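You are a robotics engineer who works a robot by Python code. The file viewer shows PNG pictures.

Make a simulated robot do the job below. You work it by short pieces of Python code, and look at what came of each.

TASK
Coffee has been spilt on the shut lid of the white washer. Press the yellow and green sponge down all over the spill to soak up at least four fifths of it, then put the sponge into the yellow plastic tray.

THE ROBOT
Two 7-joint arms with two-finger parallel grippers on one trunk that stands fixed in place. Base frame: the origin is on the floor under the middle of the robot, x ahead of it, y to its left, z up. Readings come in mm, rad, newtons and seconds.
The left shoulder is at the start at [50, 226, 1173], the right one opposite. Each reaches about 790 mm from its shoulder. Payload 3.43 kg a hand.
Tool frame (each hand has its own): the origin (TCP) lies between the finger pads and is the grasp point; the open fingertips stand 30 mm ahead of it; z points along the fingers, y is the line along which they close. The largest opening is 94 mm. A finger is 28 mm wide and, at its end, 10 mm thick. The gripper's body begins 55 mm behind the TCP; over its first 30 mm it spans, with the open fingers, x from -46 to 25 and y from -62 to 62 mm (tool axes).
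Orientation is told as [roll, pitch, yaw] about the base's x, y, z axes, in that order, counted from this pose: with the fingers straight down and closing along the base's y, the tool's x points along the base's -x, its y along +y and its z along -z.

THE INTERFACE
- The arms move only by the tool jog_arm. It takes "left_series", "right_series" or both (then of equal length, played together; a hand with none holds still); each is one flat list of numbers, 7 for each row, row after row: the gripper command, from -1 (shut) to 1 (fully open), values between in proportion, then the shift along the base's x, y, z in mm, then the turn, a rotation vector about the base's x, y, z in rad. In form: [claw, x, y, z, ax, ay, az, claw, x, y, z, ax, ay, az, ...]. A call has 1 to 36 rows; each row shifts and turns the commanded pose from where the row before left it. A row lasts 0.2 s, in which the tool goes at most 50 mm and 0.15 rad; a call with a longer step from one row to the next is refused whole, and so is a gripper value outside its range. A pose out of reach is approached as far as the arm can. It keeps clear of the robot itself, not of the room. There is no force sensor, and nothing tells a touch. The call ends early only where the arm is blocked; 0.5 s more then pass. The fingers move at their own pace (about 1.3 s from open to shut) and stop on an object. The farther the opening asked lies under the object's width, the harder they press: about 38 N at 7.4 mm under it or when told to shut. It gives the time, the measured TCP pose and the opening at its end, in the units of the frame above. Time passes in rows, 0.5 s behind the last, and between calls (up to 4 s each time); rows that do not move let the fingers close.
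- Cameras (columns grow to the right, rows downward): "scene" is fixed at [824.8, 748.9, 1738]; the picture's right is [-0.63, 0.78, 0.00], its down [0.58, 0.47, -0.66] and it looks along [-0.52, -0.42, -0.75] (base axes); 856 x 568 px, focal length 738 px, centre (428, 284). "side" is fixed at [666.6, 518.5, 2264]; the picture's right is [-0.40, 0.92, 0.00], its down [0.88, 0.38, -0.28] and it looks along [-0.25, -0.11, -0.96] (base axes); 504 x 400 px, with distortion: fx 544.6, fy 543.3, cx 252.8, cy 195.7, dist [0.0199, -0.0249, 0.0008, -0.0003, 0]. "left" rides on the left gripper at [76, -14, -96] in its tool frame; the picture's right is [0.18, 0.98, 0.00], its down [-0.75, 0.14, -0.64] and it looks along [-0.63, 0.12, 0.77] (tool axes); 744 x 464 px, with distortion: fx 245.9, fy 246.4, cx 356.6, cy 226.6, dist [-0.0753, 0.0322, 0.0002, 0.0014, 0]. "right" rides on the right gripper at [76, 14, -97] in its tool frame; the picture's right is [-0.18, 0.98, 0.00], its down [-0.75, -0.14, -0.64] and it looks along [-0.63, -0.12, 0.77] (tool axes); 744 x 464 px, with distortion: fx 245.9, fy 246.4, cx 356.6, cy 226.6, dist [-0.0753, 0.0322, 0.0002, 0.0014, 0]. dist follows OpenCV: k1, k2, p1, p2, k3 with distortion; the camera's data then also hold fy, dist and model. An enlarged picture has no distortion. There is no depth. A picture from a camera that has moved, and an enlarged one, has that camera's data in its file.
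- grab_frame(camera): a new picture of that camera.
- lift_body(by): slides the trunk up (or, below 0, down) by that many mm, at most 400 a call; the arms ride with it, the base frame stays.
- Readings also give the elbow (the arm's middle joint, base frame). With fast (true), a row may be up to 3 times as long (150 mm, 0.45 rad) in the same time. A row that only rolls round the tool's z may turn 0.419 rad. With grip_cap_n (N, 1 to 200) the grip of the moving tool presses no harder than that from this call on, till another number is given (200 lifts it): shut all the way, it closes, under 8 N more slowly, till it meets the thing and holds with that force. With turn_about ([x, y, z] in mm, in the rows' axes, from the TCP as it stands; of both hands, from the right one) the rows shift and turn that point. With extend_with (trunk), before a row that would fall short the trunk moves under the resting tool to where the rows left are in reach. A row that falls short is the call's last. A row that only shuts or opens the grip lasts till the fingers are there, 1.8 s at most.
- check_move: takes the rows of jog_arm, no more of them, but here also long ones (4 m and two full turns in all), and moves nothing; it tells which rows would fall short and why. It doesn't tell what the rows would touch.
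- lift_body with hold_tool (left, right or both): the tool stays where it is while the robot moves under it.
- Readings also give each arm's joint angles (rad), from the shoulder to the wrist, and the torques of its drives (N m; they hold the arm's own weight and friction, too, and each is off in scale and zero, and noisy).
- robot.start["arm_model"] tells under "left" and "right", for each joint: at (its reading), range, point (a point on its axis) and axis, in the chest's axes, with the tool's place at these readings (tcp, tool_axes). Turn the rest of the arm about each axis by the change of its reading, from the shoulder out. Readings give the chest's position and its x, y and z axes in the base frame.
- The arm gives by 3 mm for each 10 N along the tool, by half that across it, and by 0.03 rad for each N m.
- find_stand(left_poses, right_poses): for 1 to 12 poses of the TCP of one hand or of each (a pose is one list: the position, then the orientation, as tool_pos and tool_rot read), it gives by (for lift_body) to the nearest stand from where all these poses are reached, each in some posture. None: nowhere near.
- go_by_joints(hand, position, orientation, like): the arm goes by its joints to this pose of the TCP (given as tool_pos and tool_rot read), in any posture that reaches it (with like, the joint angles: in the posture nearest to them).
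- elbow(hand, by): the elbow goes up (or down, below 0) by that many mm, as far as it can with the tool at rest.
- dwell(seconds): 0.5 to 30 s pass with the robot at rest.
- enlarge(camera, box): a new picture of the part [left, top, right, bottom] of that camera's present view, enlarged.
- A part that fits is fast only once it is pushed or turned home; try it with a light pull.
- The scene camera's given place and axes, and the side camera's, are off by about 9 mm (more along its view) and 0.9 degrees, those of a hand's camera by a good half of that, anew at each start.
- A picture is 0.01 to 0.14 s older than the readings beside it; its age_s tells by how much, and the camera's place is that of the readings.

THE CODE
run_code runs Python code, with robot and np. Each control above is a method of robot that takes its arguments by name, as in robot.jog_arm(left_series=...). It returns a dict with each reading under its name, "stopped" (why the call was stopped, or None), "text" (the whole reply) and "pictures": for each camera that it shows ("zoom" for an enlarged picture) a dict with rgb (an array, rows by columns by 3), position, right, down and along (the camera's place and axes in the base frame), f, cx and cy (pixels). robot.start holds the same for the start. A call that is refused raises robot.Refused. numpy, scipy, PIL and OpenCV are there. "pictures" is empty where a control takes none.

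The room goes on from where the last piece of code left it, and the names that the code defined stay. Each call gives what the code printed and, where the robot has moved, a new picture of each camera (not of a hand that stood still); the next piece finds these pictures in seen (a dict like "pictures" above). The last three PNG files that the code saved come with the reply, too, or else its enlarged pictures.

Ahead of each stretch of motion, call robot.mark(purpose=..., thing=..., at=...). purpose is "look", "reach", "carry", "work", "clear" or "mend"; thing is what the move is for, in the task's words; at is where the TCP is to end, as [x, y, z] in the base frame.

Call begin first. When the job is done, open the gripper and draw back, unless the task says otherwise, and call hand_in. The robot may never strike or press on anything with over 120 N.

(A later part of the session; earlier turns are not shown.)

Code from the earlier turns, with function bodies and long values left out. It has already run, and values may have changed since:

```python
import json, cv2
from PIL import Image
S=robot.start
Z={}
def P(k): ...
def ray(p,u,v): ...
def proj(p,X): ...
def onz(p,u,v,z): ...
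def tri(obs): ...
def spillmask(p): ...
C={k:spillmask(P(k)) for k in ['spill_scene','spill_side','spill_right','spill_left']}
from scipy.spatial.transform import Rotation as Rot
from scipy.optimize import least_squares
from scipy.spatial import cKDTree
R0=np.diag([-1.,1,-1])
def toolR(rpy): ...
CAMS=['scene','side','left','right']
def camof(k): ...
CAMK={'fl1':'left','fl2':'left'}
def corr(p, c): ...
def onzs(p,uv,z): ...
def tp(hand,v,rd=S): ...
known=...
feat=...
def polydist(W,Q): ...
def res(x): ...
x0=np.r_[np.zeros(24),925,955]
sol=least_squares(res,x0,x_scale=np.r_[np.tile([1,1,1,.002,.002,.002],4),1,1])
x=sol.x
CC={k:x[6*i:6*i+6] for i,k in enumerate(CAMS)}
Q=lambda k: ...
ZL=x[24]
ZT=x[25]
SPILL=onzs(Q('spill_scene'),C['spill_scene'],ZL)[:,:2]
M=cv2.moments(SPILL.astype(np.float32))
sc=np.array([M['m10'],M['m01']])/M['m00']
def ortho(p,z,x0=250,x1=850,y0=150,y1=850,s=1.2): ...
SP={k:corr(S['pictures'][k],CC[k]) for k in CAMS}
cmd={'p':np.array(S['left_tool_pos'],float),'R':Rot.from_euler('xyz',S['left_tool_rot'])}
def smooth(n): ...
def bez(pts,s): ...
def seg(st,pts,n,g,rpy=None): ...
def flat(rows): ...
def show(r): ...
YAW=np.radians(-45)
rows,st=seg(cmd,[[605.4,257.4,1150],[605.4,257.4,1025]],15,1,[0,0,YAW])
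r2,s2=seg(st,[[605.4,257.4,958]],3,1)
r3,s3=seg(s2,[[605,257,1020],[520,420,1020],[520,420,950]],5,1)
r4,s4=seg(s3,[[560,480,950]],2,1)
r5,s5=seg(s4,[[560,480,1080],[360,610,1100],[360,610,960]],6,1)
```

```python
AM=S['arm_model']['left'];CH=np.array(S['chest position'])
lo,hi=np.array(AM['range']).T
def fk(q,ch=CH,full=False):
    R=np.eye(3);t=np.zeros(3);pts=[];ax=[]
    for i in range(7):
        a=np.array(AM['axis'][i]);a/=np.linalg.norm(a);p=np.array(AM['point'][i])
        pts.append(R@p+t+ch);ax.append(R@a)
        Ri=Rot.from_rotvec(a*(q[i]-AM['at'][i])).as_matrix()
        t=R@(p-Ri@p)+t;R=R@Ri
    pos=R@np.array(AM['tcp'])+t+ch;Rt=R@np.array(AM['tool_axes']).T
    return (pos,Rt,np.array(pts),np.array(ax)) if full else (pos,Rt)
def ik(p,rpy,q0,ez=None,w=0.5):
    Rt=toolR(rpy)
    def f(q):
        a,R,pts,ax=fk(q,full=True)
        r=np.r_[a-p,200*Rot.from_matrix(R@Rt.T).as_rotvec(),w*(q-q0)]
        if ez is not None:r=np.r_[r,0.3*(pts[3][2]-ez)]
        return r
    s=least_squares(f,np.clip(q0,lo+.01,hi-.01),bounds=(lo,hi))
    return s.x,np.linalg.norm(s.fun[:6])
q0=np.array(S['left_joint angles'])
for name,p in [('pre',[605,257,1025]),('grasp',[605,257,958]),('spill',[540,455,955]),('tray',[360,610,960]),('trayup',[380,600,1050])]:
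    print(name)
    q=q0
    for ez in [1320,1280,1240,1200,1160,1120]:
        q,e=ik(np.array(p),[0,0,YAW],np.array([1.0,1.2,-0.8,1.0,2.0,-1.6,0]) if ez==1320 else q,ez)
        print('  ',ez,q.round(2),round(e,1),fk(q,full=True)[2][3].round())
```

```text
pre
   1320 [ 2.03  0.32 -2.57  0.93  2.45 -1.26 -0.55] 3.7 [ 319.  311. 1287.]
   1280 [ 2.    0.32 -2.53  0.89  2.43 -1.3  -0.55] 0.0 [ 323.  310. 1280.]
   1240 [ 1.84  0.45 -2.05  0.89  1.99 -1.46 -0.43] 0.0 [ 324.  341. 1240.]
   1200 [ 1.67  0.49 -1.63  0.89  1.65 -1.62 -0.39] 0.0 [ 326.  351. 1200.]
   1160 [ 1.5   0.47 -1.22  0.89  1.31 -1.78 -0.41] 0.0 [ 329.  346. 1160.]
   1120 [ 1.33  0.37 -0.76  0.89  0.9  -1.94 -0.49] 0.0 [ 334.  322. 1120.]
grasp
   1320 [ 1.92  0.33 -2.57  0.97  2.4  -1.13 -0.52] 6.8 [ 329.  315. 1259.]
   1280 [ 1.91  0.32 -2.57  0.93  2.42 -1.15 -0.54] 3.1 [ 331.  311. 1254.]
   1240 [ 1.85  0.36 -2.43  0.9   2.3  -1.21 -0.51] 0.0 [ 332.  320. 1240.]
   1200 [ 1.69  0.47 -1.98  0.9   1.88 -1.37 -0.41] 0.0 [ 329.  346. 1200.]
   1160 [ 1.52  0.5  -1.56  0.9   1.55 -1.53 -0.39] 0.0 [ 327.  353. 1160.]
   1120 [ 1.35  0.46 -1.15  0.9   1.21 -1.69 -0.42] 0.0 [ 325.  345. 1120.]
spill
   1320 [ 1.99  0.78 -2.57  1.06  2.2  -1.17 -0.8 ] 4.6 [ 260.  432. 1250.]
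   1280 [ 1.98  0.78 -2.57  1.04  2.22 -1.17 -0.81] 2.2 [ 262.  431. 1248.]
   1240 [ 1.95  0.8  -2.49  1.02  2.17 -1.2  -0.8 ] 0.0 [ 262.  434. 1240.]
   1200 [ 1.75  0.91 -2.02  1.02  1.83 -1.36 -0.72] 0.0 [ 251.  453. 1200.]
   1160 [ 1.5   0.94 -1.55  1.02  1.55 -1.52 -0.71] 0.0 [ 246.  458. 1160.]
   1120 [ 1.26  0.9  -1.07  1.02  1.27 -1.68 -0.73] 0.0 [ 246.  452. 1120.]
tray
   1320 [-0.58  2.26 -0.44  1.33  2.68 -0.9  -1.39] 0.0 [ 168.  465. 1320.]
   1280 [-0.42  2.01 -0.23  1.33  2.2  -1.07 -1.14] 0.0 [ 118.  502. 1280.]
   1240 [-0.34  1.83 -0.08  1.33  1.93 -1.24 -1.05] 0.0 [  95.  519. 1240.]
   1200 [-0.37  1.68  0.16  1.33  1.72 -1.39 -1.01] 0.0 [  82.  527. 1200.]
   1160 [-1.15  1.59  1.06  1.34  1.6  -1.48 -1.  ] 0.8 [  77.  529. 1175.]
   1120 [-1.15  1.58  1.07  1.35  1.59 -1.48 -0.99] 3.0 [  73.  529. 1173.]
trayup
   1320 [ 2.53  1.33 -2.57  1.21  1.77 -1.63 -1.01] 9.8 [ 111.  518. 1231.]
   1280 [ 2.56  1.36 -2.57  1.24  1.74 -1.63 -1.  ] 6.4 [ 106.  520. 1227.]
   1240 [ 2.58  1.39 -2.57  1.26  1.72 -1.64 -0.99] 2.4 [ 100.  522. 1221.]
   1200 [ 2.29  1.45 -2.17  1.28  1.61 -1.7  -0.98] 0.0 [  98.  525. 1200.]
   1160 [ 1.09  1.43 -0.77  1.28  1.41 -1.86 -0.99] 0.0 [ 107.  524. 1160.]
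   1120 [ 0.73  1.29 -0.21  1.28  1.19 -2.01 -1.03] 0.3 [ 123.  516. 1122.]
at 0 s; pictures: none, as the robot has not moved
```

```python
for zpre in (1040,):
  for ez in (1220,1200,1180):
    q1,e=ik(np.array([605.4,257.4,zpre]),[0,0,YAW],np.array([1.67,.49,-1.63,.89,1.65,-1.62,-.39]),ez)
    print(ez,q1,e)
    for t in np.linspace(0,1,11):
        a,R,pts,ax=fk(q0+(q1-q0)*t,full=True)
        print('  ',a.round(),'tip',(a+30*R[:,2]).round(),'z',R[:,2].round(2),'elbow',pts[3].round(),'wrist',pts[5].round())
print(robot.find_stand(left_poses=[[605,257,1040,0,0,YAW],[605,257,958,0,0,YAW],[560,480,950,0,0,YAW],[360,610,960,0,0,YAW],[380,600,1050,0,0,YAW]])['text'])
```

```text
1220 [ 1.752  0.479 -1.764  0.871  1.764 -1.592 -0.406] 0.0004282316743683075
   [ 295.  376. 1212.] tip [ 294.  376. 1182.] z [-0.  0. -1.] elbow [  34.  489. 1324.] wrist [ 295.  376. 1402.]
   [ 311.  414. 1190.] tip [ 313.  409. 1161.] z [ 0.06 -0.18 -0.98] elbow [  30.  511. 1276.] wrist [ 300.  449. 1377.]
   [ 333.  439. 1156.] tip [ 336.  429. 1128.] z [ 0.1  -0.34 -0.94] elbow [  41.  525. 1228.] wrist [ 315.  503. 1334.]
   [ 363.  446. 1114.] tip [ 366.  432. 1088.] z [ 0.1  -0.46 -0.88] elbow [  65.  529. 1186.] wrist [ 343.  534. 1282.]
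   [ 398.  434. 1073.] tip [ 401.  418. 1048.] z [ 0.08 -0.54 -0.84] elbow [ 100.  525. 1152.] wrist [ 384.  537. 1231.]
   [ 437.  406. 1037.] tip [ 438.  388. 1013.] z [ 0.03 -0.58 -0.81] elbow [ 143.  512. 1130.] wrist [ 432.  517. 1191.]
   [ 474.  368. 1011.] tip [473. 351. 986.] z [-0.04 -0.57 -0.82] elbow [ 190.  491. 1123.] wrist [ 481.  477. 1166.]
   [509. 328. 996.] tip [507. 313. 970.] z [-0.09 -0.51 -0.86] elbow [ 235.  463. 1130.] wrist [ 526.  425. 1158.]
   [542. 294. 993.] tip [538. 282. 966.] z [-0.11 -0.39 -0.91] elbow [ 275.  429. 1150.] wrist [ 563.  368. 1167.]
   [ 573.  270. 1007.] tip [571. 263. 977.] z [-0.09 -0.22 -0.97] elbow [ 306.  390. 1181.] wrist [ 590.  311. 1191.]
   [ 605.  257. 1040.] tip [ 605.  257. 1010.] z [ 0.  0. -1.] elbow [ 325.  348. 1220.] wrist [ 605.  257. 1230.]
1200 [ 1.665  0.486 -1.554  0.871  1.595 -1.671 -0.398] 0.00025430237946403857
   [ 295.  376. 1212.] tip [ 294.  376. 1182.] z [-0.  0. -1.] elbow [  34.  489. 1324.] wrist [ 295.  376. 1402.]
   [ 312.  416. 1193.] tip [ 314.  411. 1164.] z [ 0.07 -0.16 -0.98] elbow [  31.  511. 1277.] wrist [ 299.  447. 1380.]
   [ 334.  444. 1161.] tip [ 337.  435. 1133.] z [ 0.11 -0.3  -0.95] elbow [  41.  524. 1230.] wrist [ 313.  501. 1341.]
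   [ 362.  455. 1122.] tip [ 366.  443. 1095.] z [ 0.12 -0.41 -0.9 ] elbow [  64.  529. 1187.] wrist [ 339.  533. 1293.]
   [ 397.  448. 1081.] tip [ 400.  433. 1055.] z [ 0.1  -0.49 -0.87] elbow [  98.  525. 1152.] wrist [ 377.  541. 1245.]
   [ 436.  424. 1045.] tip [ 438.  409. 1020.] z [ 0.06 -0.53 -0.85] elbow [ 140.  513. 1129.] wrist [ 424.  525. 1206.]
   [ 475.  389. 1018.] tip [475. 374. 993.] z [ 0.   -0.53 -0.85] elbow [ 186.  492. 1118.] wrist [ 474.  489. 1180.]
   [ 511.  349. 1003.] tip [510. 335. 976.] z [-0.05 -0.47 -0.88] elbow [ 231.  465. 1122.] wrist [ 521.  439. 1170.]
   [ 545.  311. 1000.] tip [542. 300. 972.] z [-0.08 -0.36 -0.93] elbow [ 272.  431. 1138.] wrist [ 560.  380. 1176.]
   [ 576.  280. 1011.] tip [574. 274. 982.] z [-0.07 -0.2  -0.98] elbow [ 305.  392. 1165.] wrist [ 588.  318. 1197.]
   [ 605.  257. 1040.] tip [ 605.  257. 1010.] z [ 0. -0. -1.] elbow [ 327.  349. 1200.] wrist [ 605.  257. 1230.]
1180 [ 1.578  0.476 -1.342  0.871  1.425 -1.752 -0.403] 0.0010376129262530628
   [ 295.  376. 1212.] tip [ 294.  376. 1182.] z [-0.  0. -1.] elbow [  34.  489. 1324.] wrist [ 295.  376. 1402.]
   [ 312.  417. 1196.] tip [ 315.  413. 1166.] z [ 0.07 -0.14 -0.99] elbow [  32.  511. 1277.] wrist [ 298.  445. 1383.]
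   [ 334.  448. 1166.] tip [ 338.  440. 1138.] z [ 0.12 -0.26 -0.96] elbow [  42.  524. 1230.] wrist [ 311.  499. 1348.]
   [ 362.  464. 1129.] tip [ 366.  453. 1101.] z [ 0.14 -0.36 -0.92] elbow [  65.  529. 1187.] wrist [ 335.  533. 1304.]
   [ 397.  461. 1089.] tip [ 400.  448. 1062.] z [ 0.13 -0.44 -0.89] elbow [  98.  525. 1151.] wrist [ 372.  544. 1258.]
   [ 435.  441. 1053.] tip [ 438.  427. 1026.] z [ 0.09 -0.48 -0.87] elbow [ 139.  513. 1126.] wrist [ 418.  532. 1219.]
   [ 475.  408. 1025.] tip [476. 394. 999.] z [ 0.04 -0.48 -0.88] elbow [ 184.  492. 1113.] wrist [ 467.  499. 1192.]
   [ 512.  368. 1009.] tip [512. 355. 982.] z [-0.01 -0.43 -0.9 ] elbow [ 229.  464. 1113.] wrist [ 515.  450. 1180.]
   [ 547.  327. 1005.] tip [545. 317. 977.] z [-0.05 -0.33 -0.94] elbow [ 270.  430. 1125.] wrist [ 556.  390. 1184.]
   [ 578.  289. 1015.] tip [576. 283. 985.] z [-0.05 -0.19 -0.98] elbow [ 305.  391. 1149.] wrist [ 587.  324. 1201.]
   [ 605.  257. 1040.] tip [ 605.  257. 1010.] z [ 0. -0. -1.] elbow [ 329.  347. 1180.] wrist [ 605.  257. 1230.]
by: None
at 0 s; pictures: scene, side
```

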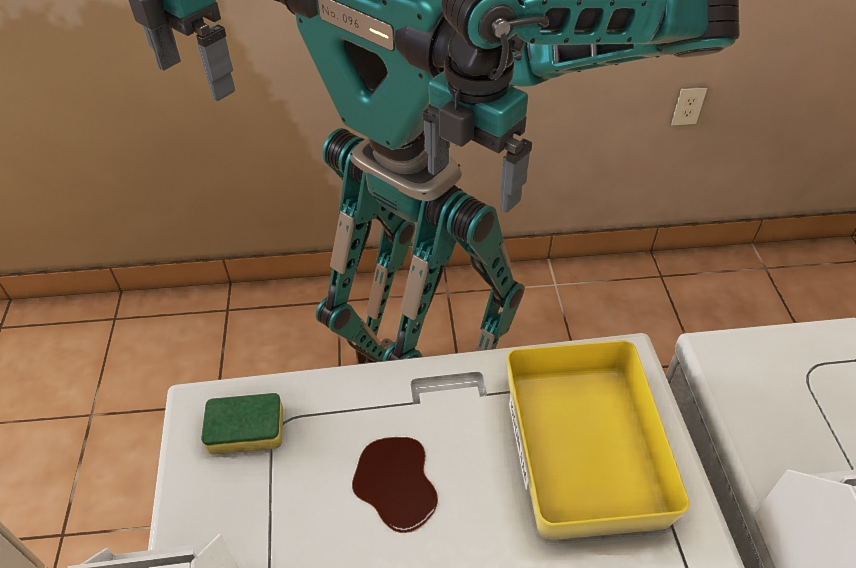

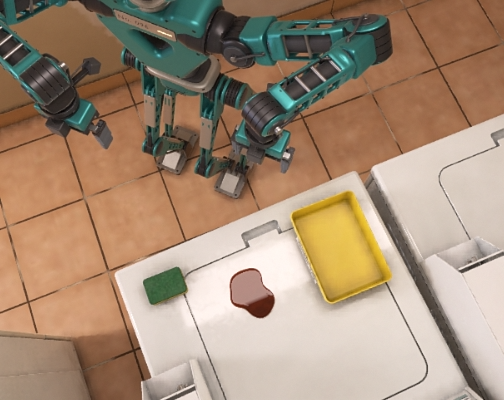

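```python
for p in [[605,257,1040],[605,257,958],[560,480,950],[520,420,950],[360,610,960],[380,600,1050],[400,620,960],[400,620,1040]]:
    print(p,robot.find_stand(left_poses=[p+[0,0,YAW]])['text'], '| 135:',robot.find_stand(left_poses=[p+[0,0,YAW+np.pi]])['text'])
for ctrl in [[[450,330,1040],[605,257,1080]],[[330,420,1040],[520,400,1040],[605,257,1080]],[[320,376,1020],[605,257,1060]],[[500,480,1050],[605,257,1080]]]:
    rows,st=seg(cmd,ctrl+[[605.4,257.4,1025]],16,1,[0,0,YAW])
    r2,s2=seg(st,[[605.4,257.4,958]],3,1)
    print(ctrl,robot.check_move(left_series=flat(rows+r2))['text'])
```

```text
[605, 257, 1040] by: 0.0 | 135: by: 0.0
[605, 257, 958] by: 0.0 | 135: by: 0.0
[560, 480, 950] by: None | 135: by: None
[520, 420, 950] by: 0.0 | 135: by: 0.0
[360, 610, 960] by: 0.0 | 135: by: 0.0
[380, 600, 1050] by: 0.0 | 135: by: 0.0
[400, 620, 960] by: 0.0 | 135: by: 0.0
[400, 620, 1040] by: 0.0 | 135: by: 0.0
[[450, 330, 1040], [605, 257, 1080]] left hand would fall short: row 13, 14, 15, 18 (row 13: joint 1, 2 at its end (1 is at the shoulder); short by 20.0 mm and 0.035 rad; another posture of the arm reaches the last pose; with extend_with the robot looks for a place from which the rows are in reach)
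[[330, 420, 1040], [520, 400, 1040], [605, 257, 1080]] left hand would fall short: row 13, 14, 15, 18 (row 13: joint 1, 2 at its end (1 is at the shoulder); short by 20.0 mm and 0.035 rad; another posture of the arm reaches the last pose; with extend_with the robot looks for a place from which the rows are in reach)
[[320, 376, 1020], [605, 257, 1060]] left hand would fall short: row 13, 14, 15, 17, 18, 19 (row 13: joint 1, 2 at its end (1 is at the shoulder); short by 10.0 mm and 0.017 rad; another posture of the arm reaches the last pose; with extend_with the robot looks for a place from which the rows are in reach)
[[500, 480, 1050], [605, 257, 1080]] left hand would fall short: row 13, 14, 15, 18 (row 13: joint 1, 2 at its end (1 is at the shoulder); short by 26.0 mm and 0.052 rad; another posture of the arm reaches the last pose; with extend_with the robot looks for a place from which the rows are in reach)
at 0 s; pictures: scene, side
```

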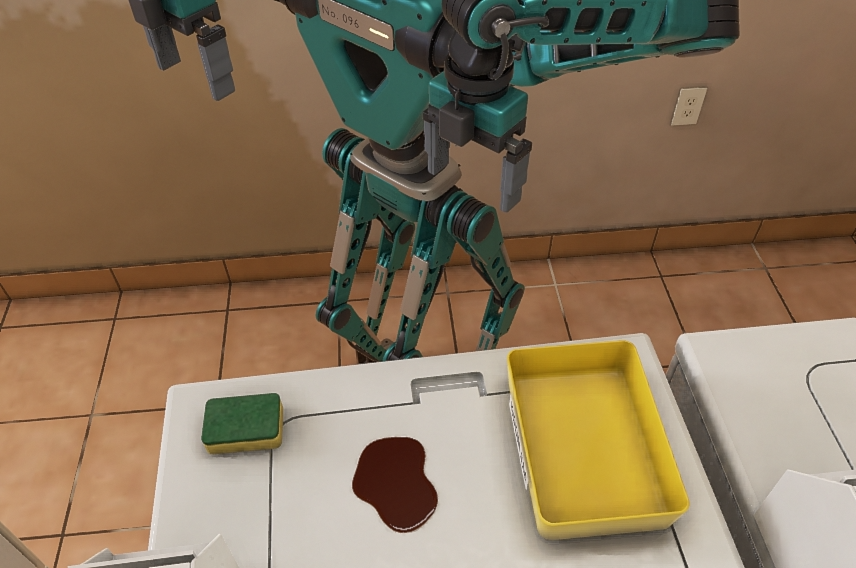

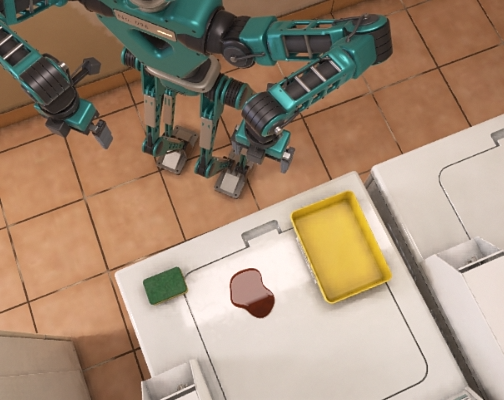

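```python
qs=np.array([1.5,0.94,-1.55,1.02,1.55,-1.52,-0.71])
for p in [[560,480,950],[555,478,955],[550,475,955],[545,480,955],[570,490,955]]:
    q,e=ik(np.array(p),[0,0,YAW],qs,1180);print(p,q.round(2),round(e,2),robot.find_stand(left_poses=[p+[0,0,YAW]])['text'])
from matplotlib.path import Path
g=np.stack(np.meshgrid(np.arange(460,610,1.5),np.arange(380,530,1.5)),-1).reshape(-1,2)
G=g[Path(SPILL).contains_points(g)]
def cover(c,yaw,pts=G,L=95,W=65,r=8):
    ey=np.array([-np.sin(yaw),np.cos(yaw)]);ex=np.array([np.cos(yaw),np.sin(yaw)])
    d=pts-c;a=np.abs(d@ex)-(L/2-r);b=np.abs(d@ey)-(W/2-r)
    return np.hypot(np.maximum(a,0),np.maximum(b,0))<=r
from scipy.optimize import differential_evolution
for yw in (-45,-35,-25):
  for n in (2,3,4):
    f=lambda v:-np.any([cover(c,np.radians(yw),L=89,W=59) for c in v.reshape(-1,2)],0).mean()
    s=differential_evolution(f,[(480,590),(400,510)]*n,seed=1,maxiter=60,popsize=12,polish=False);print(yw,n,-s.fun,s.x.round(0))
```

```text
[560, 480, 950] [ 1.63  0.82 -1.88  0.75  1.79 -1.42 -0.88] 0.0 by: None
[555, 478, 955] [ 1.62  0.85 -1.83  0.81  1.75 -1.44 -0.84] 0.0 by: 0.0
[550, 475, 955] [ 1.62  0.88 -1.81  0.87  1.73 -1.44 -0.81] 0.0 by: 0.0
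[545, 480, 955] [ 1.63  0.9  -1.81  0.89  1.72 -1.44 -0.81] 0.0 by: 0.0
[570, 490, 955] [ 1.63  0.74 -1.93  0.59  1.86 -1.43 -0.97] 0.01 by: None
Traceback (most recent call last):
  File "code14", line 4, in <module>
    from matplotlib.path import Path
ModuleNotFoundError: No module named 'matplotlib'
at 0 s; pictures: scene, side
```

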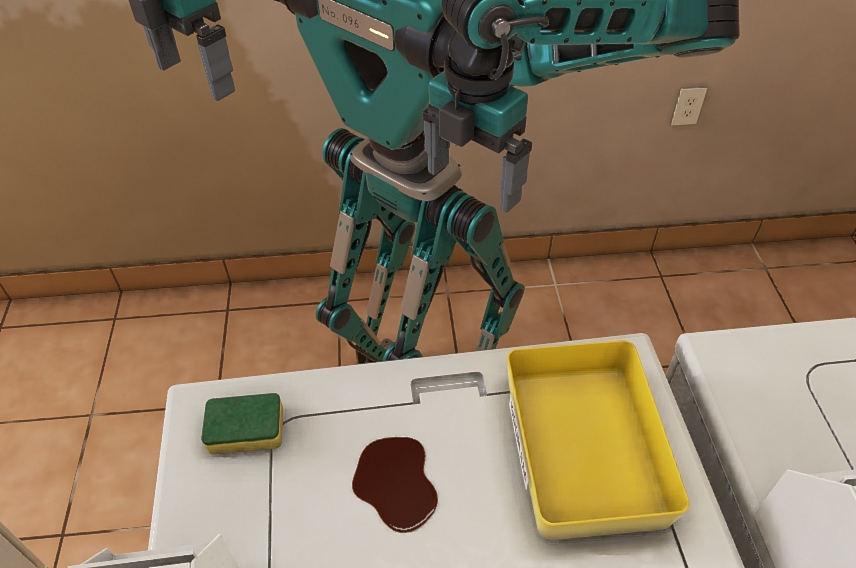

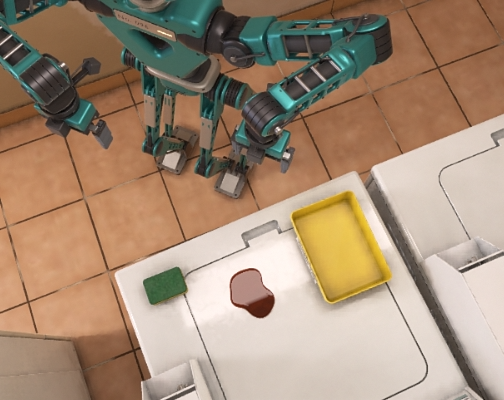

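```python
g=np.stack(np.meshgrid(np.arange(460,610,1.5),np.arange(380,530,1.5)),-1).reshape(-1,2)
sp32=SPILL.astype(np.float32)
G=g[[cv2.pointPolygonTest(sp32,(float(a),float(b)),False)>=0 for a,b in g]]
def cover(c,yaw,pts=G,L=95,W=65,r=8):
    ey=np.array([-np.sin(yaw),np.cos(yaw)]);ex=np.array([np.cos(yaw),np.sin(yaw)])
    d=pts-c;a=np.abs(d@ex)-(L/2-r);b=np.abs(d@ey)-(W/2-r)
    return np.hypot(np.maximum(a,0),np.maximum(b,0))<=r
from scipy.optimize import differential_evolution
for yw in (-45,-35,-25):
  for n in (2,3,4):
    f=lambda v:-np.any([cover(c,np.radians(yw),L=89,W=59) for c in v.reshape(-1,2)],0).mean()+1e-3*np.maximum(np.linalg.norm(v.reshape(-1,2)-[50,226],axis=1)-567,0).sum()
    s=differential_evolution(f,[(480,590),(400,510)]*n,seed=1,maxiter=60,popsize=12,polish=False);print(yw,n,-s.fun,s.x.round(0))
```

```text
-45 2 0.9605455431076474 [522. 429. 558. 477.]
-45 3 0.9968339016074038 [548. 492. 547. 452. 516. 428.]
-45 4 1.0 [558. 456. 545. 497. 515. 422. 528. 445.]
-35 2 0.9512907939600584 [523. 429. 554. 478.]
-35 3 0.9997564539698003 [543. 449. 515. 425. 550. 490.]
-35 4 1.0 [503. 413. 561. 438. 530. 448. 550. 491.]
-25 2 0.9447150511446664 [527. 428. 554. 481.]
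-25 3 0.998295177788602 [509. 427. 551. 488. 538. 441.]
-25 4 1.0 [517. 427. 549. 492. 510. 450. 566. 428.]
at 0 s; pictures: none, as the robot has not moved
```

```python
pre=[605.4,257.4,1060.]
q1,e=ik(np.array(pre),[0,0,YAW],np.array([1.67,.49,-1.63,.89,1.65,-1.62,-.39]),1205);print(q1,e)
print(min((lambda a,R:min((a+R@[xx,yy,30])[2] for xx in(-14,14) for yy in(-57,57)))(*fk(q0+(q1-q0)*t)) for t in np.linspace(0,1,21)))
robot.mark(purpose='reach',thing='yellow and green sponge',at=[605.4,257.4,958])
r=robot.go_by_joints(hand='left',position=pre,orientation=[0,0,float(YAW)],like=[float(v) for v in q1])
cmd={'p':np.array(pre),'R':Rot.from_euler('xyz',[0,0,YAW])}
show(r);print(r['text']);RP=r
```

```text
[ 1.679  0.474 -1.499  0.849  1.563 -1.725 -0.407] 0.0005326778494621003
961.0266280527821
stopped None t 3.6 pos [607.6, 257.4, 1059.0] rot [0.0, 0.006, -0.787] w 94.3 
 tq [12.7, -0.81, 4.24, 0.68, 0.13, 0.14, 0.04] q [1.665, 0.459, -1.438, 0.829, 1.513, -1.761, -0.415] elbow [327.9, 341.6, 1197.0] chest [-0.9, 0.3, 1167.0] 
 meas-cmd [ 2.2  0.  -1. ]
clock: 3.6
left_tool_pos: [607.6, 257.4, 1059.0]
left_tool_rot: [0.0, 0.006, -0.787]
left_grip_width: 94.3
left_joint angles: [1.665, 0.459, -1.438, 0.829, 1.513, -1.761, -0.415]
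left_joint torques: [12.7, -0.81, 4.24, 0.68, 0.13, 0.14, 0.04]
left_elbow: [327.9, 341.6, 1197.0]
right_tool_pos: [408.4, 33.3, 1272.5]
right_tool_rot: [0.001, -0.001, 0.001]
right_grip_width: 94.1
right_joint angles: [2.199, 0.026, -1.468, 1.098, -1.035, 1.932, -1.936]
right_joint torques: [10.54, 3.39, 4.68, -2.14, 0.05, 0.02, -0.03]
right_elbow: [296.9, -215.5, 1348.2]
trunk travel left (down, up): [-200.0, 67.0]
chest position: [-0.9, 0.3, 1167.0]
chest axes: [[1.0, 0.0, -0.0003], [0.0, 1.0, 0.0], [0.0003, 0.0, 1.0]]
at 4 s; pictures: scene, left, side
```

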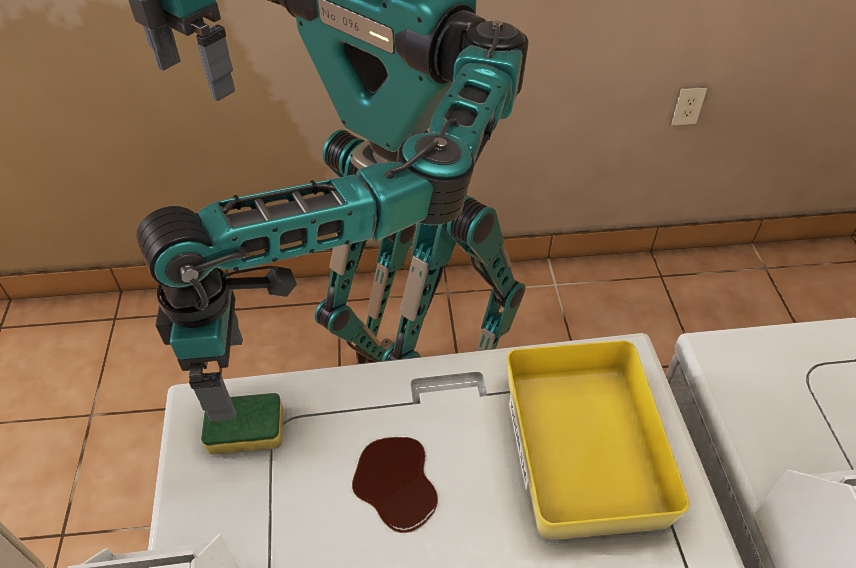

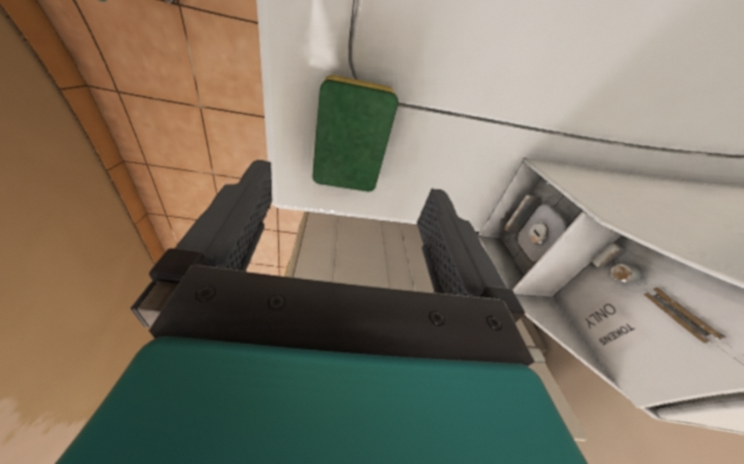

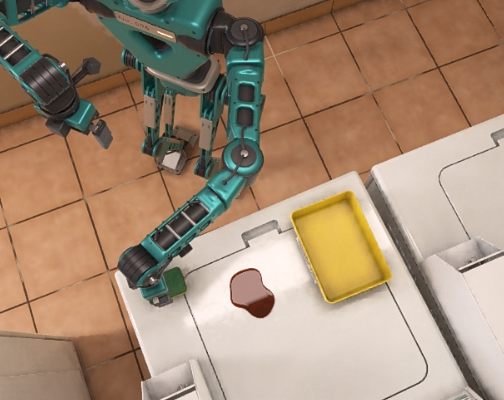

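```python
Z['sp2_left']=robot.enlarge(camera='left',box=[270,55,450,215])
Z['g2_scene']=robot.enlarge(camera='scene',box=[150,345,320,470])
Z['g2_side']=robot.enlarge(camera='side',box=[115,250,205,320])
def outline(c,yaw,z,L=95,W=65,r=8):
    ex=np.array([np.cos(yaw),np.sin(yaw)]);ey=np.array([-np.sin(yaw),np.cos(yaw)]);o=[]
    for k,(a,b) in enumerate([(1,1),(-1,1),(-1,-1),(1,-1)]):
        for t in np.linspace(0,np.pi/2,5)+k*np.pi/2:
            o.append([*(np.array(c)+ex*(a*(L/2-r)+r*np.cos(t))+ey*(b*(W/2-r)+r*np.sin(t))),z])
    return np.array(o)
for k in ['sp2_left','g2_scene','g2_side']:
    im=P(k)['rgb'].copy()
    for z,col in((ZT,(255,0,0)),(ZL,(0,0,255))):
        cv2.polylines(im,[proj(Q(k),outline([605.4,257.4],YAW,z)).round().astype(np.int32)],True,col,1)
    if k!='sp2_left':
        for u,v in proj(Q(k),np.array([tp('left',[a,b,30],RP) for a in(-13,13) for b in(47,56)])):cv2.circle(im,(int(round(u)),int(round(v))),2,(255,0,0),-1)
    Image.fromarray(im).save(k+'.png')
```

```text
at 4 s; pictures: sp2_left.png, g2_scene.png, g2_side.png
```

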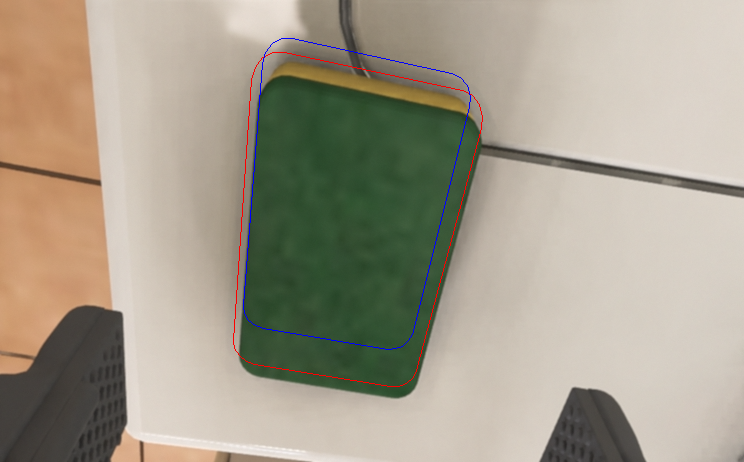

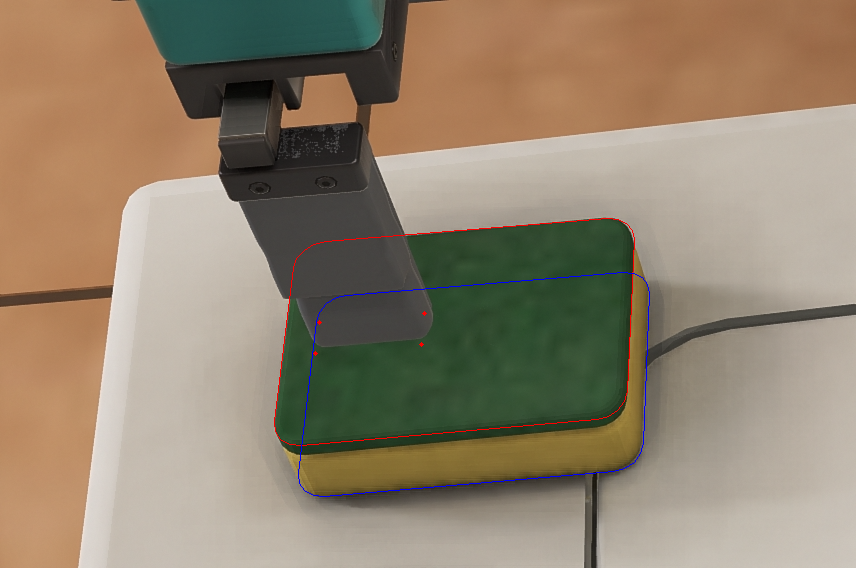

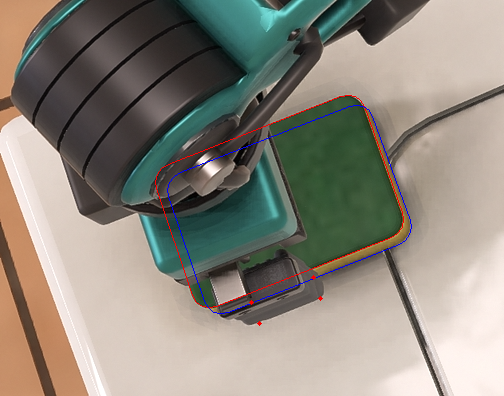

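```python
known2=[('g2_scene',(372,344),tp('left',[0,55.5,30],RP),4),('g2_side',(288,313),tp('left',[0,55.5,30],RP),4)]
def res2(x):
    c={k:x[6*i:6*i+6] for i,k in enumerate(CAMS)};Qq=lambda k:corr(P(k),c[camof(k)])
    r=list(res(x))
    for k,uv,X,s in known2: r+=list((proj(Qq(k),X)[0]-uv)/s)
    a=onzs(Qq('sp_scene'),[(178,166),(602,127),(590,378),(150,414)],x[25]);b=onzs(Qq('sp2_left'),[(237,372),(261,72),(487,119),(411,401)],x[25])
    r+=list((a-b)[:,:2].ravel()/1.0)
    r.append((x[25]-x[24]-29)/1.5)
    return np.array(r)
sol=least_squares(res2,x,x_scale=np.r_[np.tile([1,1,1,.002,.002,.002],4),1,1])
x=sol.x;print(x[:24].reshape(4,6),x[24:],sol.cost,sol.fun[-13:]);print(np.sqrt(np.diag(np.linalg.inv(sol.jac.T@sol.jac)))[24:])
CC={k:x[6*i:6*i+6] for i,k in enumerate(CAMS)};ZL,ZT=x[24:]
for k,pts in [('sp_scene',[(178,166),(602,127),(590,378),(150,414)]),('sp_side',[(121,171),(330,89),(381,231),(169,312)]),('sp2_left',[(237,372),(261,72),(487,119),(411,401)])]:
    W=onzs(Q(k),pts,ZT);print(k,W.mean(0),np.linalg.norm(W-np.roll(W,1,0),axis=1),np.degrees(np.arctan2(*(W[1]-W[0]+W[2]-W[3])[[1,0]])))
SPILL=onzs(Q('spill_scene'),C['spill_scene'],ZL)[:,:2]
M=cv2.moments(SPILL.astype(np.float32));sc2=np.array([M['m10'],M['m01']])/M['m00'];print(sc2,sc2-sc)
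```

```text
[[  1.565  -0.038 -16.904   0.     -0.013  -0.002]
 [  1.711   0.994  -2.291   0.004  -0.003   0.006]
 [  5.949  -1.614  -5.992  -0.003   0.002   0.003]
 [ -2.057  -4.165   7.09    0.005  -0.008  -0.006]] [912.807 943.776] 35.917756746957515 [ 0.623  0.163  0.882 -1.063  0.024  0.424 -1.509  0.28  -0.591  0.664 -1.406  0.592  1.313]
[1.386 1.432]
sp_scene [606.577 256.349 943.776] [63.496 95.439 65.01  94.708] 135.09200575194018
sp_side [606.312 256.054 943.776] [64.027 95.055 65.353 94.889] 134.6631759185542
sp2_left [607.448 255.859 943.776] [64.389 94.453 64.089 95.231] 134.9236769382364
[537.543 452.567] [ 0.341 -1.18 ]
at 4 s; pictures: none, as the robot has not moved
```

```python
def go(rows,st,**kw):
    global cmd
    r=robot.jog_arm(left_series=flat(rows),**kw);cmd=st;show(r);return r
rows,st=seg(cmd,[[606,256,956]],7,1)
print(robot.check_move(left_series=flat(rows))['text'])
robot.mark(purpose='reach',thing='yellow and green sponge',at=[606,256,956])
rows+=[[1,0,0,0,0,0,0],[-1,0,0,0,0,0,0]]
RG=go(rows,st,grip_cap_n=20)
```

```text
every row is in reach
stopped None t 8.8 pos [605.6, 255.4, 957.4] rot [0.001, -0.001, -0.785] w 32.8 
 tq [12.36, -0.33, 3.93, 0.91, 0.1, 0.05, 0.01] q [1.477, 0.485, -1.433, 0.885, 1.447, -1.59, -0.393] elbow [325.6, 351.3, 1145.3] chest [-1.4, 0.2, 1167.0] 
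 meas-cmd [-0.4 -0.6  1.4]
at 9 s; pictures: scene, left, side
```

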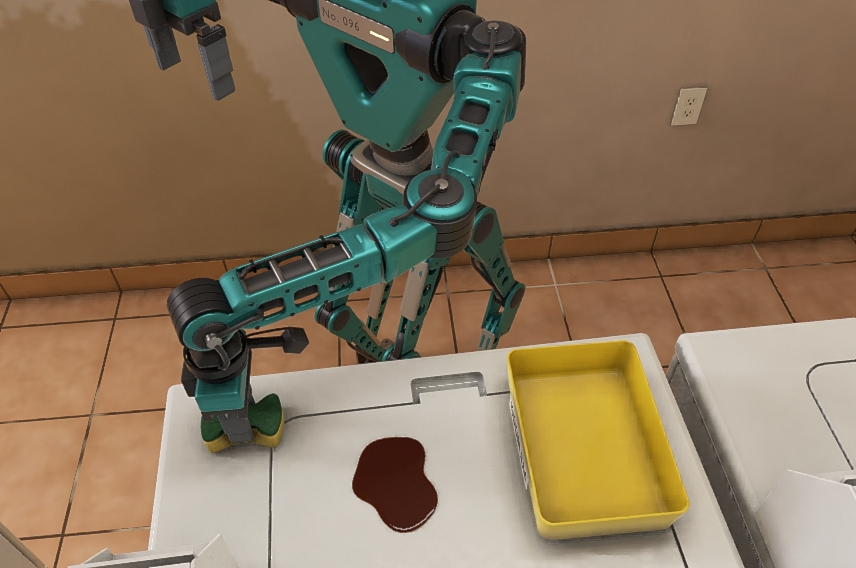

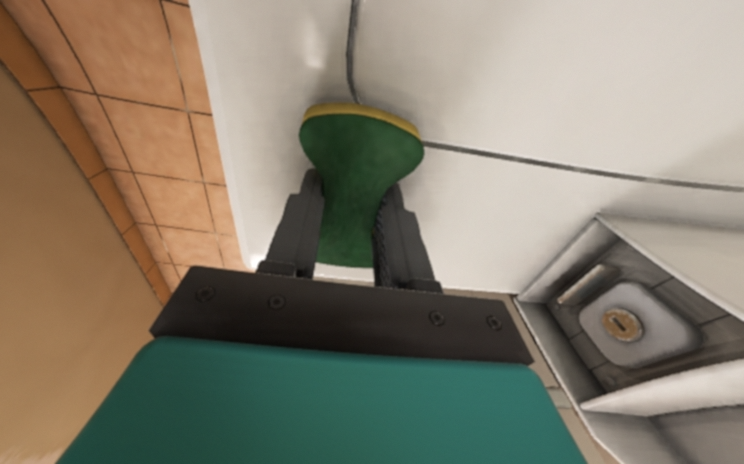

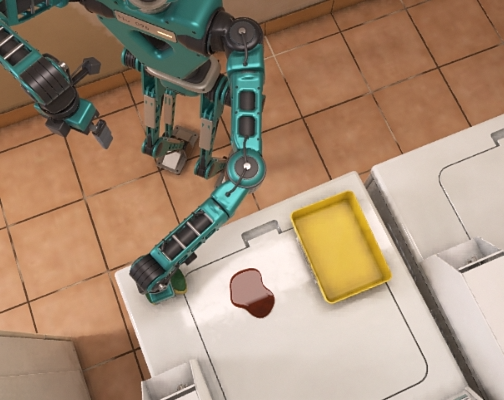

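```python
Z['g3_scene']=robot.enlarge(camera='scene',box=[175,365,315,470])
Z['g3_left']=robot.enlarge(camera='left',box=[240,85,480,295])
print(RG['text'])
```

```text
clock: 8.8
left_tool_pos: [605.6, 255.4, 957.4]
left_tool_rot: [0.001, -0.001, -0.785]
left_grip_width: 32.8
left_joint angles: [1.477, 0.485, -1.433, 0.885, 1.447, -1.59, -0.393]
left_joint torques: [12.36, -0.33, 3.93, 0.91, 0.1, 0.05, 0.01]
left_elbow: [325.6, 351.3, 1145.3]
right_tool_pos: [407.9, 33.2, 1272.7]
right_tool_rot: [0.001, -0.001, 0.001]
right_grip_width: 94.1
right_joint angles: [2.197, 0.026, -1.468, 1.098, -1.035, 1.932, -1.936]
right_joint torques: [10.91, 2.98, 4.66, -2.38, 0.05, 0.04, -0.04]
right_elbow: [296.9, -215.5, 1348.2]
left joints allow a turn about the tool's z of: [2.618, -3.316]
trunk travel left (down, up): [-195.0, 71.0]
chest position: [-1.4, 0.2, 1167.0]
chest axes: [[1.0, 0.0, 0.0003], [0.0, 1.0, 0.0001], [-0.0003, -0.0001, 1.0]]
at 9 s; pictures: 059_zoom.png, 060_zoom.png
```

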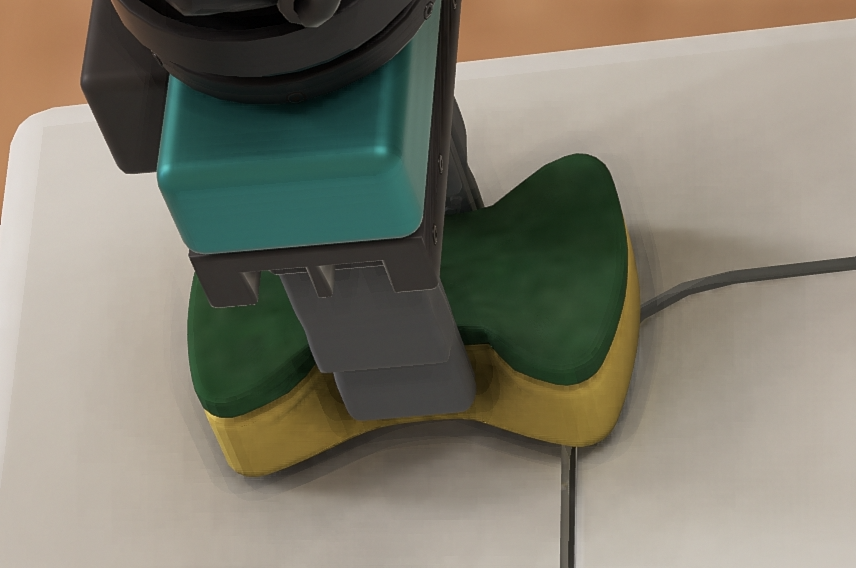

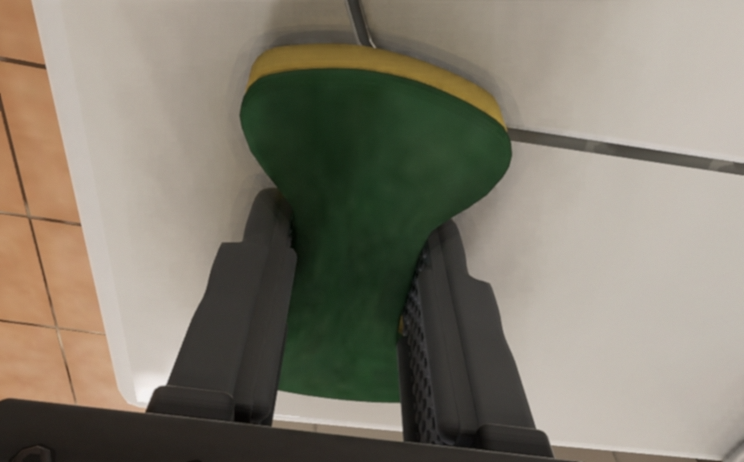

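```python
GW=2*51/94.3-1
D=[np.array([516.5,426.]),np.array([545.,451.]),np.array([549.,489.])]
rows,st=seg(cmd,[[606,256,1005],[*D[0],1010],[*D[0],980]],11,GW)
rows=[[GW,0,0,0,0,0,0]]+rows
r2,s2=seg(st,[[*D[0],950]],2,GW);r3,s3=seg(s2,[[*D[1],980]],2,GW);r4,s4=seg(s3,[[*D[2],950]],2,GW);r5,s5=seg(s4,[[*D[2],1060],[370,610,1070],[370,610,962]],10,GW)
print(robot.check_move(left_series=flat(rows+r2+r3+r4+r5))['text'])
robot.mark(purpose='carry',thing='sponge to the coffee spill',at=[*map(float,D[0]),980])
RA=go(rows,st)
Z['g4_scene']=robot.enlarge(camera='scene',box=[310,385,480,545])
Z['g4_left']=robot.enlarge(camera='left',box=[220,60,520,300])
```

```text
every row is in reach
stopped None t 11.8 pos [515.8, 426.1, 981.0] rot [0.002, -0.001, -0.785] w 52.4 
 tq [9.88, -0.65, 4.87, 0.36, 0.08, 0.04, -0.01] q [1.485, 1.018, -1.424, 1.255, 1.504, -1.625, -0.553] elbow [226.3, 475.2, 1155.7] chest [-1.1, 0.3, 1167.0] 
 meas-cmd [-0.7  0.1  1. ]
at 12 s; pictures: scene, left, side, 063_zoom.png, 064_zoom.png
```

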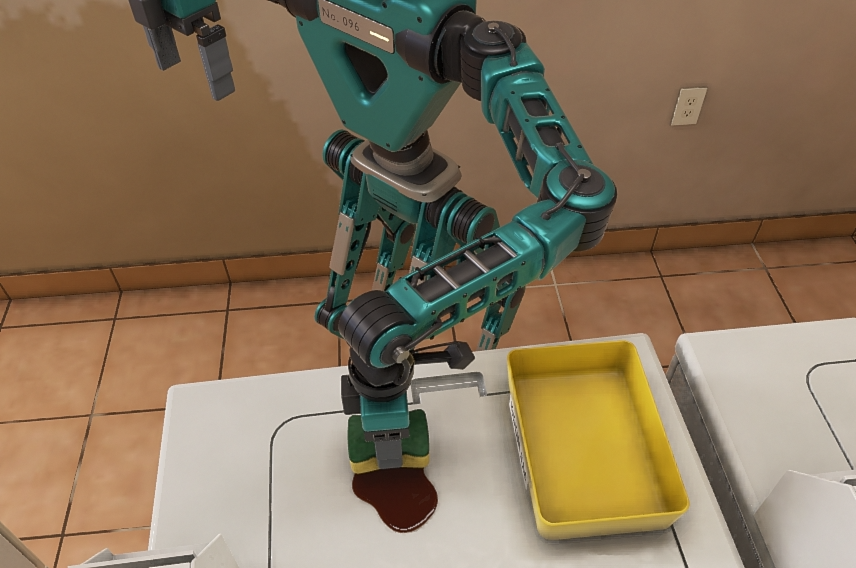

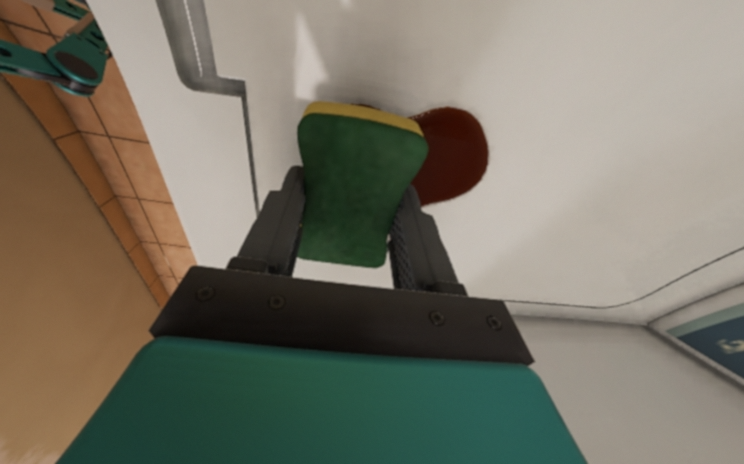

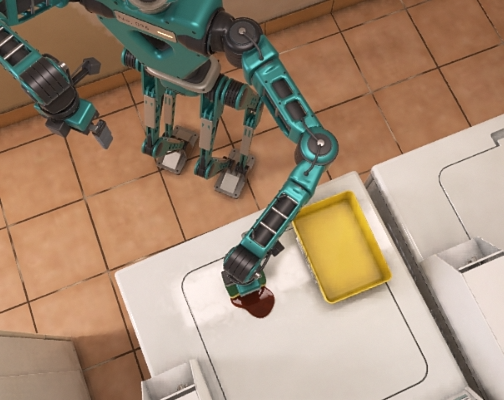

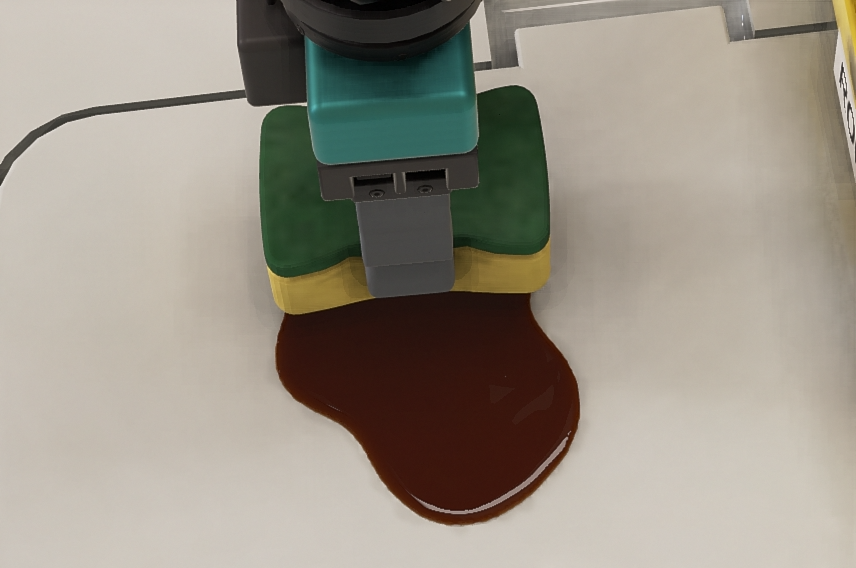

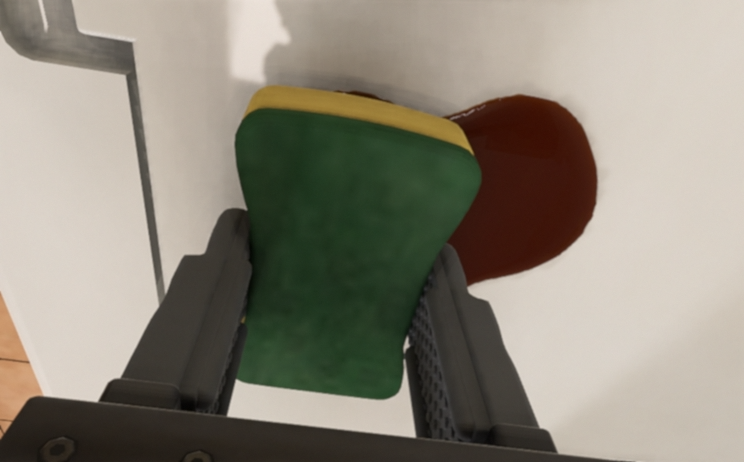

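```python
def hold(n): return [[GW,0,0,0,0,0,0] for _ in range(n)]
rows,st=seg(cmd,[[*D[0],951]],5,GW)
robot.mark(purpose='work',thing='press the sponge on the coffee spill',at=[*map(float,D[0]),951])
RB=go(rows+hold(4),st)
def force(r,r0):
    a,R,pts,ax=fk(np.array(r['left_joint angles']),full=True)
    J=np.array([np.cross(ax[i],a-pts[i])/1000 for i in range(7)])
    dt=np.array(r['left_joint torques'])-np.array(r0['left_joint torques'])
    return -(J[:,2]@dt)/(J[:,2]@J[:,2]),dt,J[:,2]
print(force(RB,RA))
Z['g5_scene']=robot.enlarge(camera='scene',box=[310,385,480,545])
Z['g5_left']=robot.enlarge(camera='left',box=[220,60,520,300])
```

```text
stopped None t 13.7 pos [516.3, 424.9, 953.8] rot [0.002, -0.002, -0.785] w 52.5 
 tq [8.03, -0.14, 3.9, 0.45, 0.11, 0.13, -0.02] q [1.429, 1.016, -1.428, 1.251, 1.492, -1.567, -0.555] elbow [225.8, 476.3, 1143.1] chest [-0.2, 0.7, 1167.3] 
 meas-cmd [-0.2 -1.1  2.8]
(np.float64(3.713052681723665), array([-1.85,  0.51, -0.97,  0.09,  0.03,  0.09, -0.01]), array([ 0.467,  0.028,  0.292,  0.023, -0.   ,  0.   , -0.   ]))
at 14 s; pictures: scene, left, side, 067_zoom.png, 068_zoom.png
```

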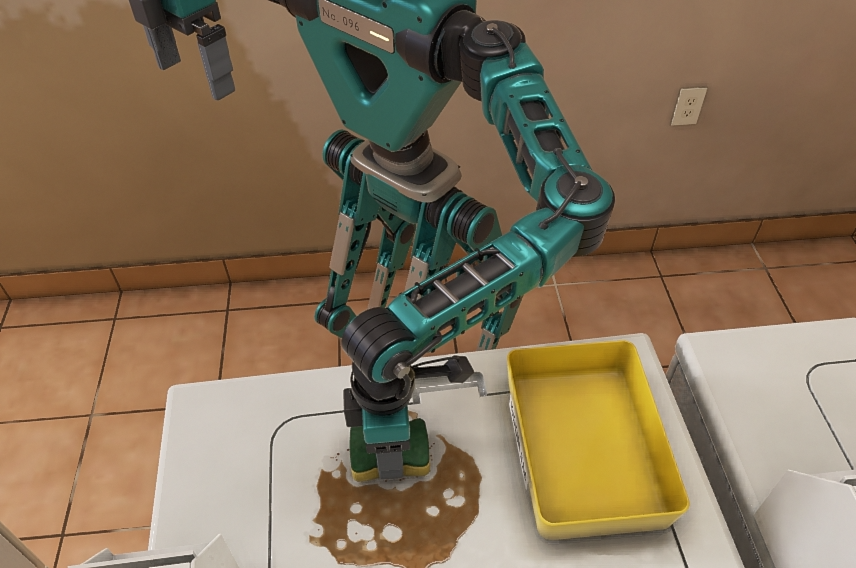

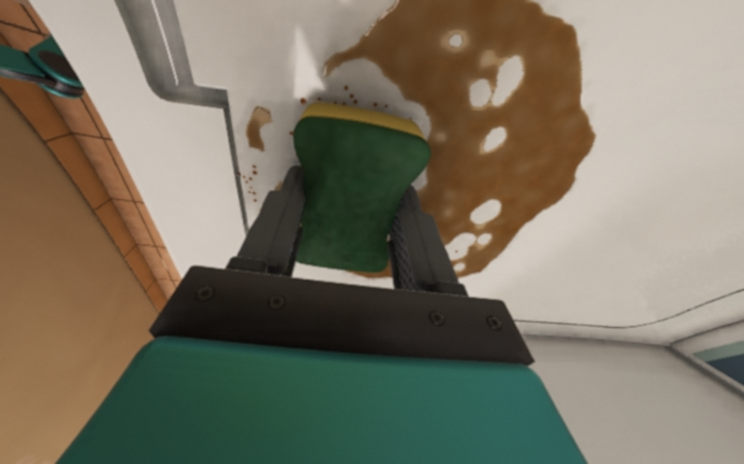

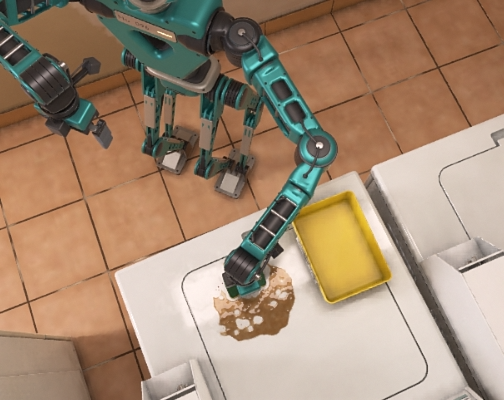

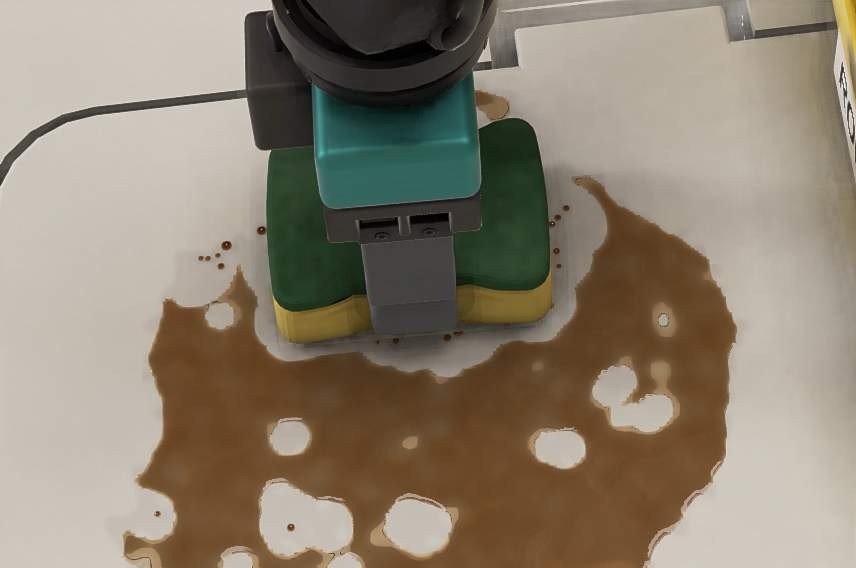

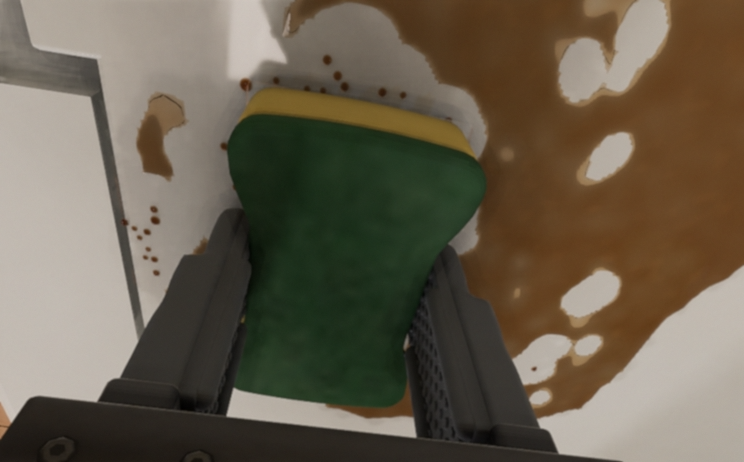

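```python
def maps(tag):
    a=robot.enlarge(camera='scene',box=[270,370,540,568])['pictures']['zoom']
    b=robot.enlarge(camera='side',box=[185,235,335,365])['pictures']['zoom']
    l=robot.grab_frame(camera='left');t=l.get('clock');l=l['pictures']['left']
    ims=[ortho(corr(p,CC[k]),ZL,400,720,300,640,1.6) for p,k in((a,'scene'),(b,'side'),(l,'left'))]
    Image.fromarray(np.hstack(ims)).save(tag+'.png');return ims,(a,b,l)
M1,_=maps('m1')
```

```text
at 14 s; pictures: m1.png
```

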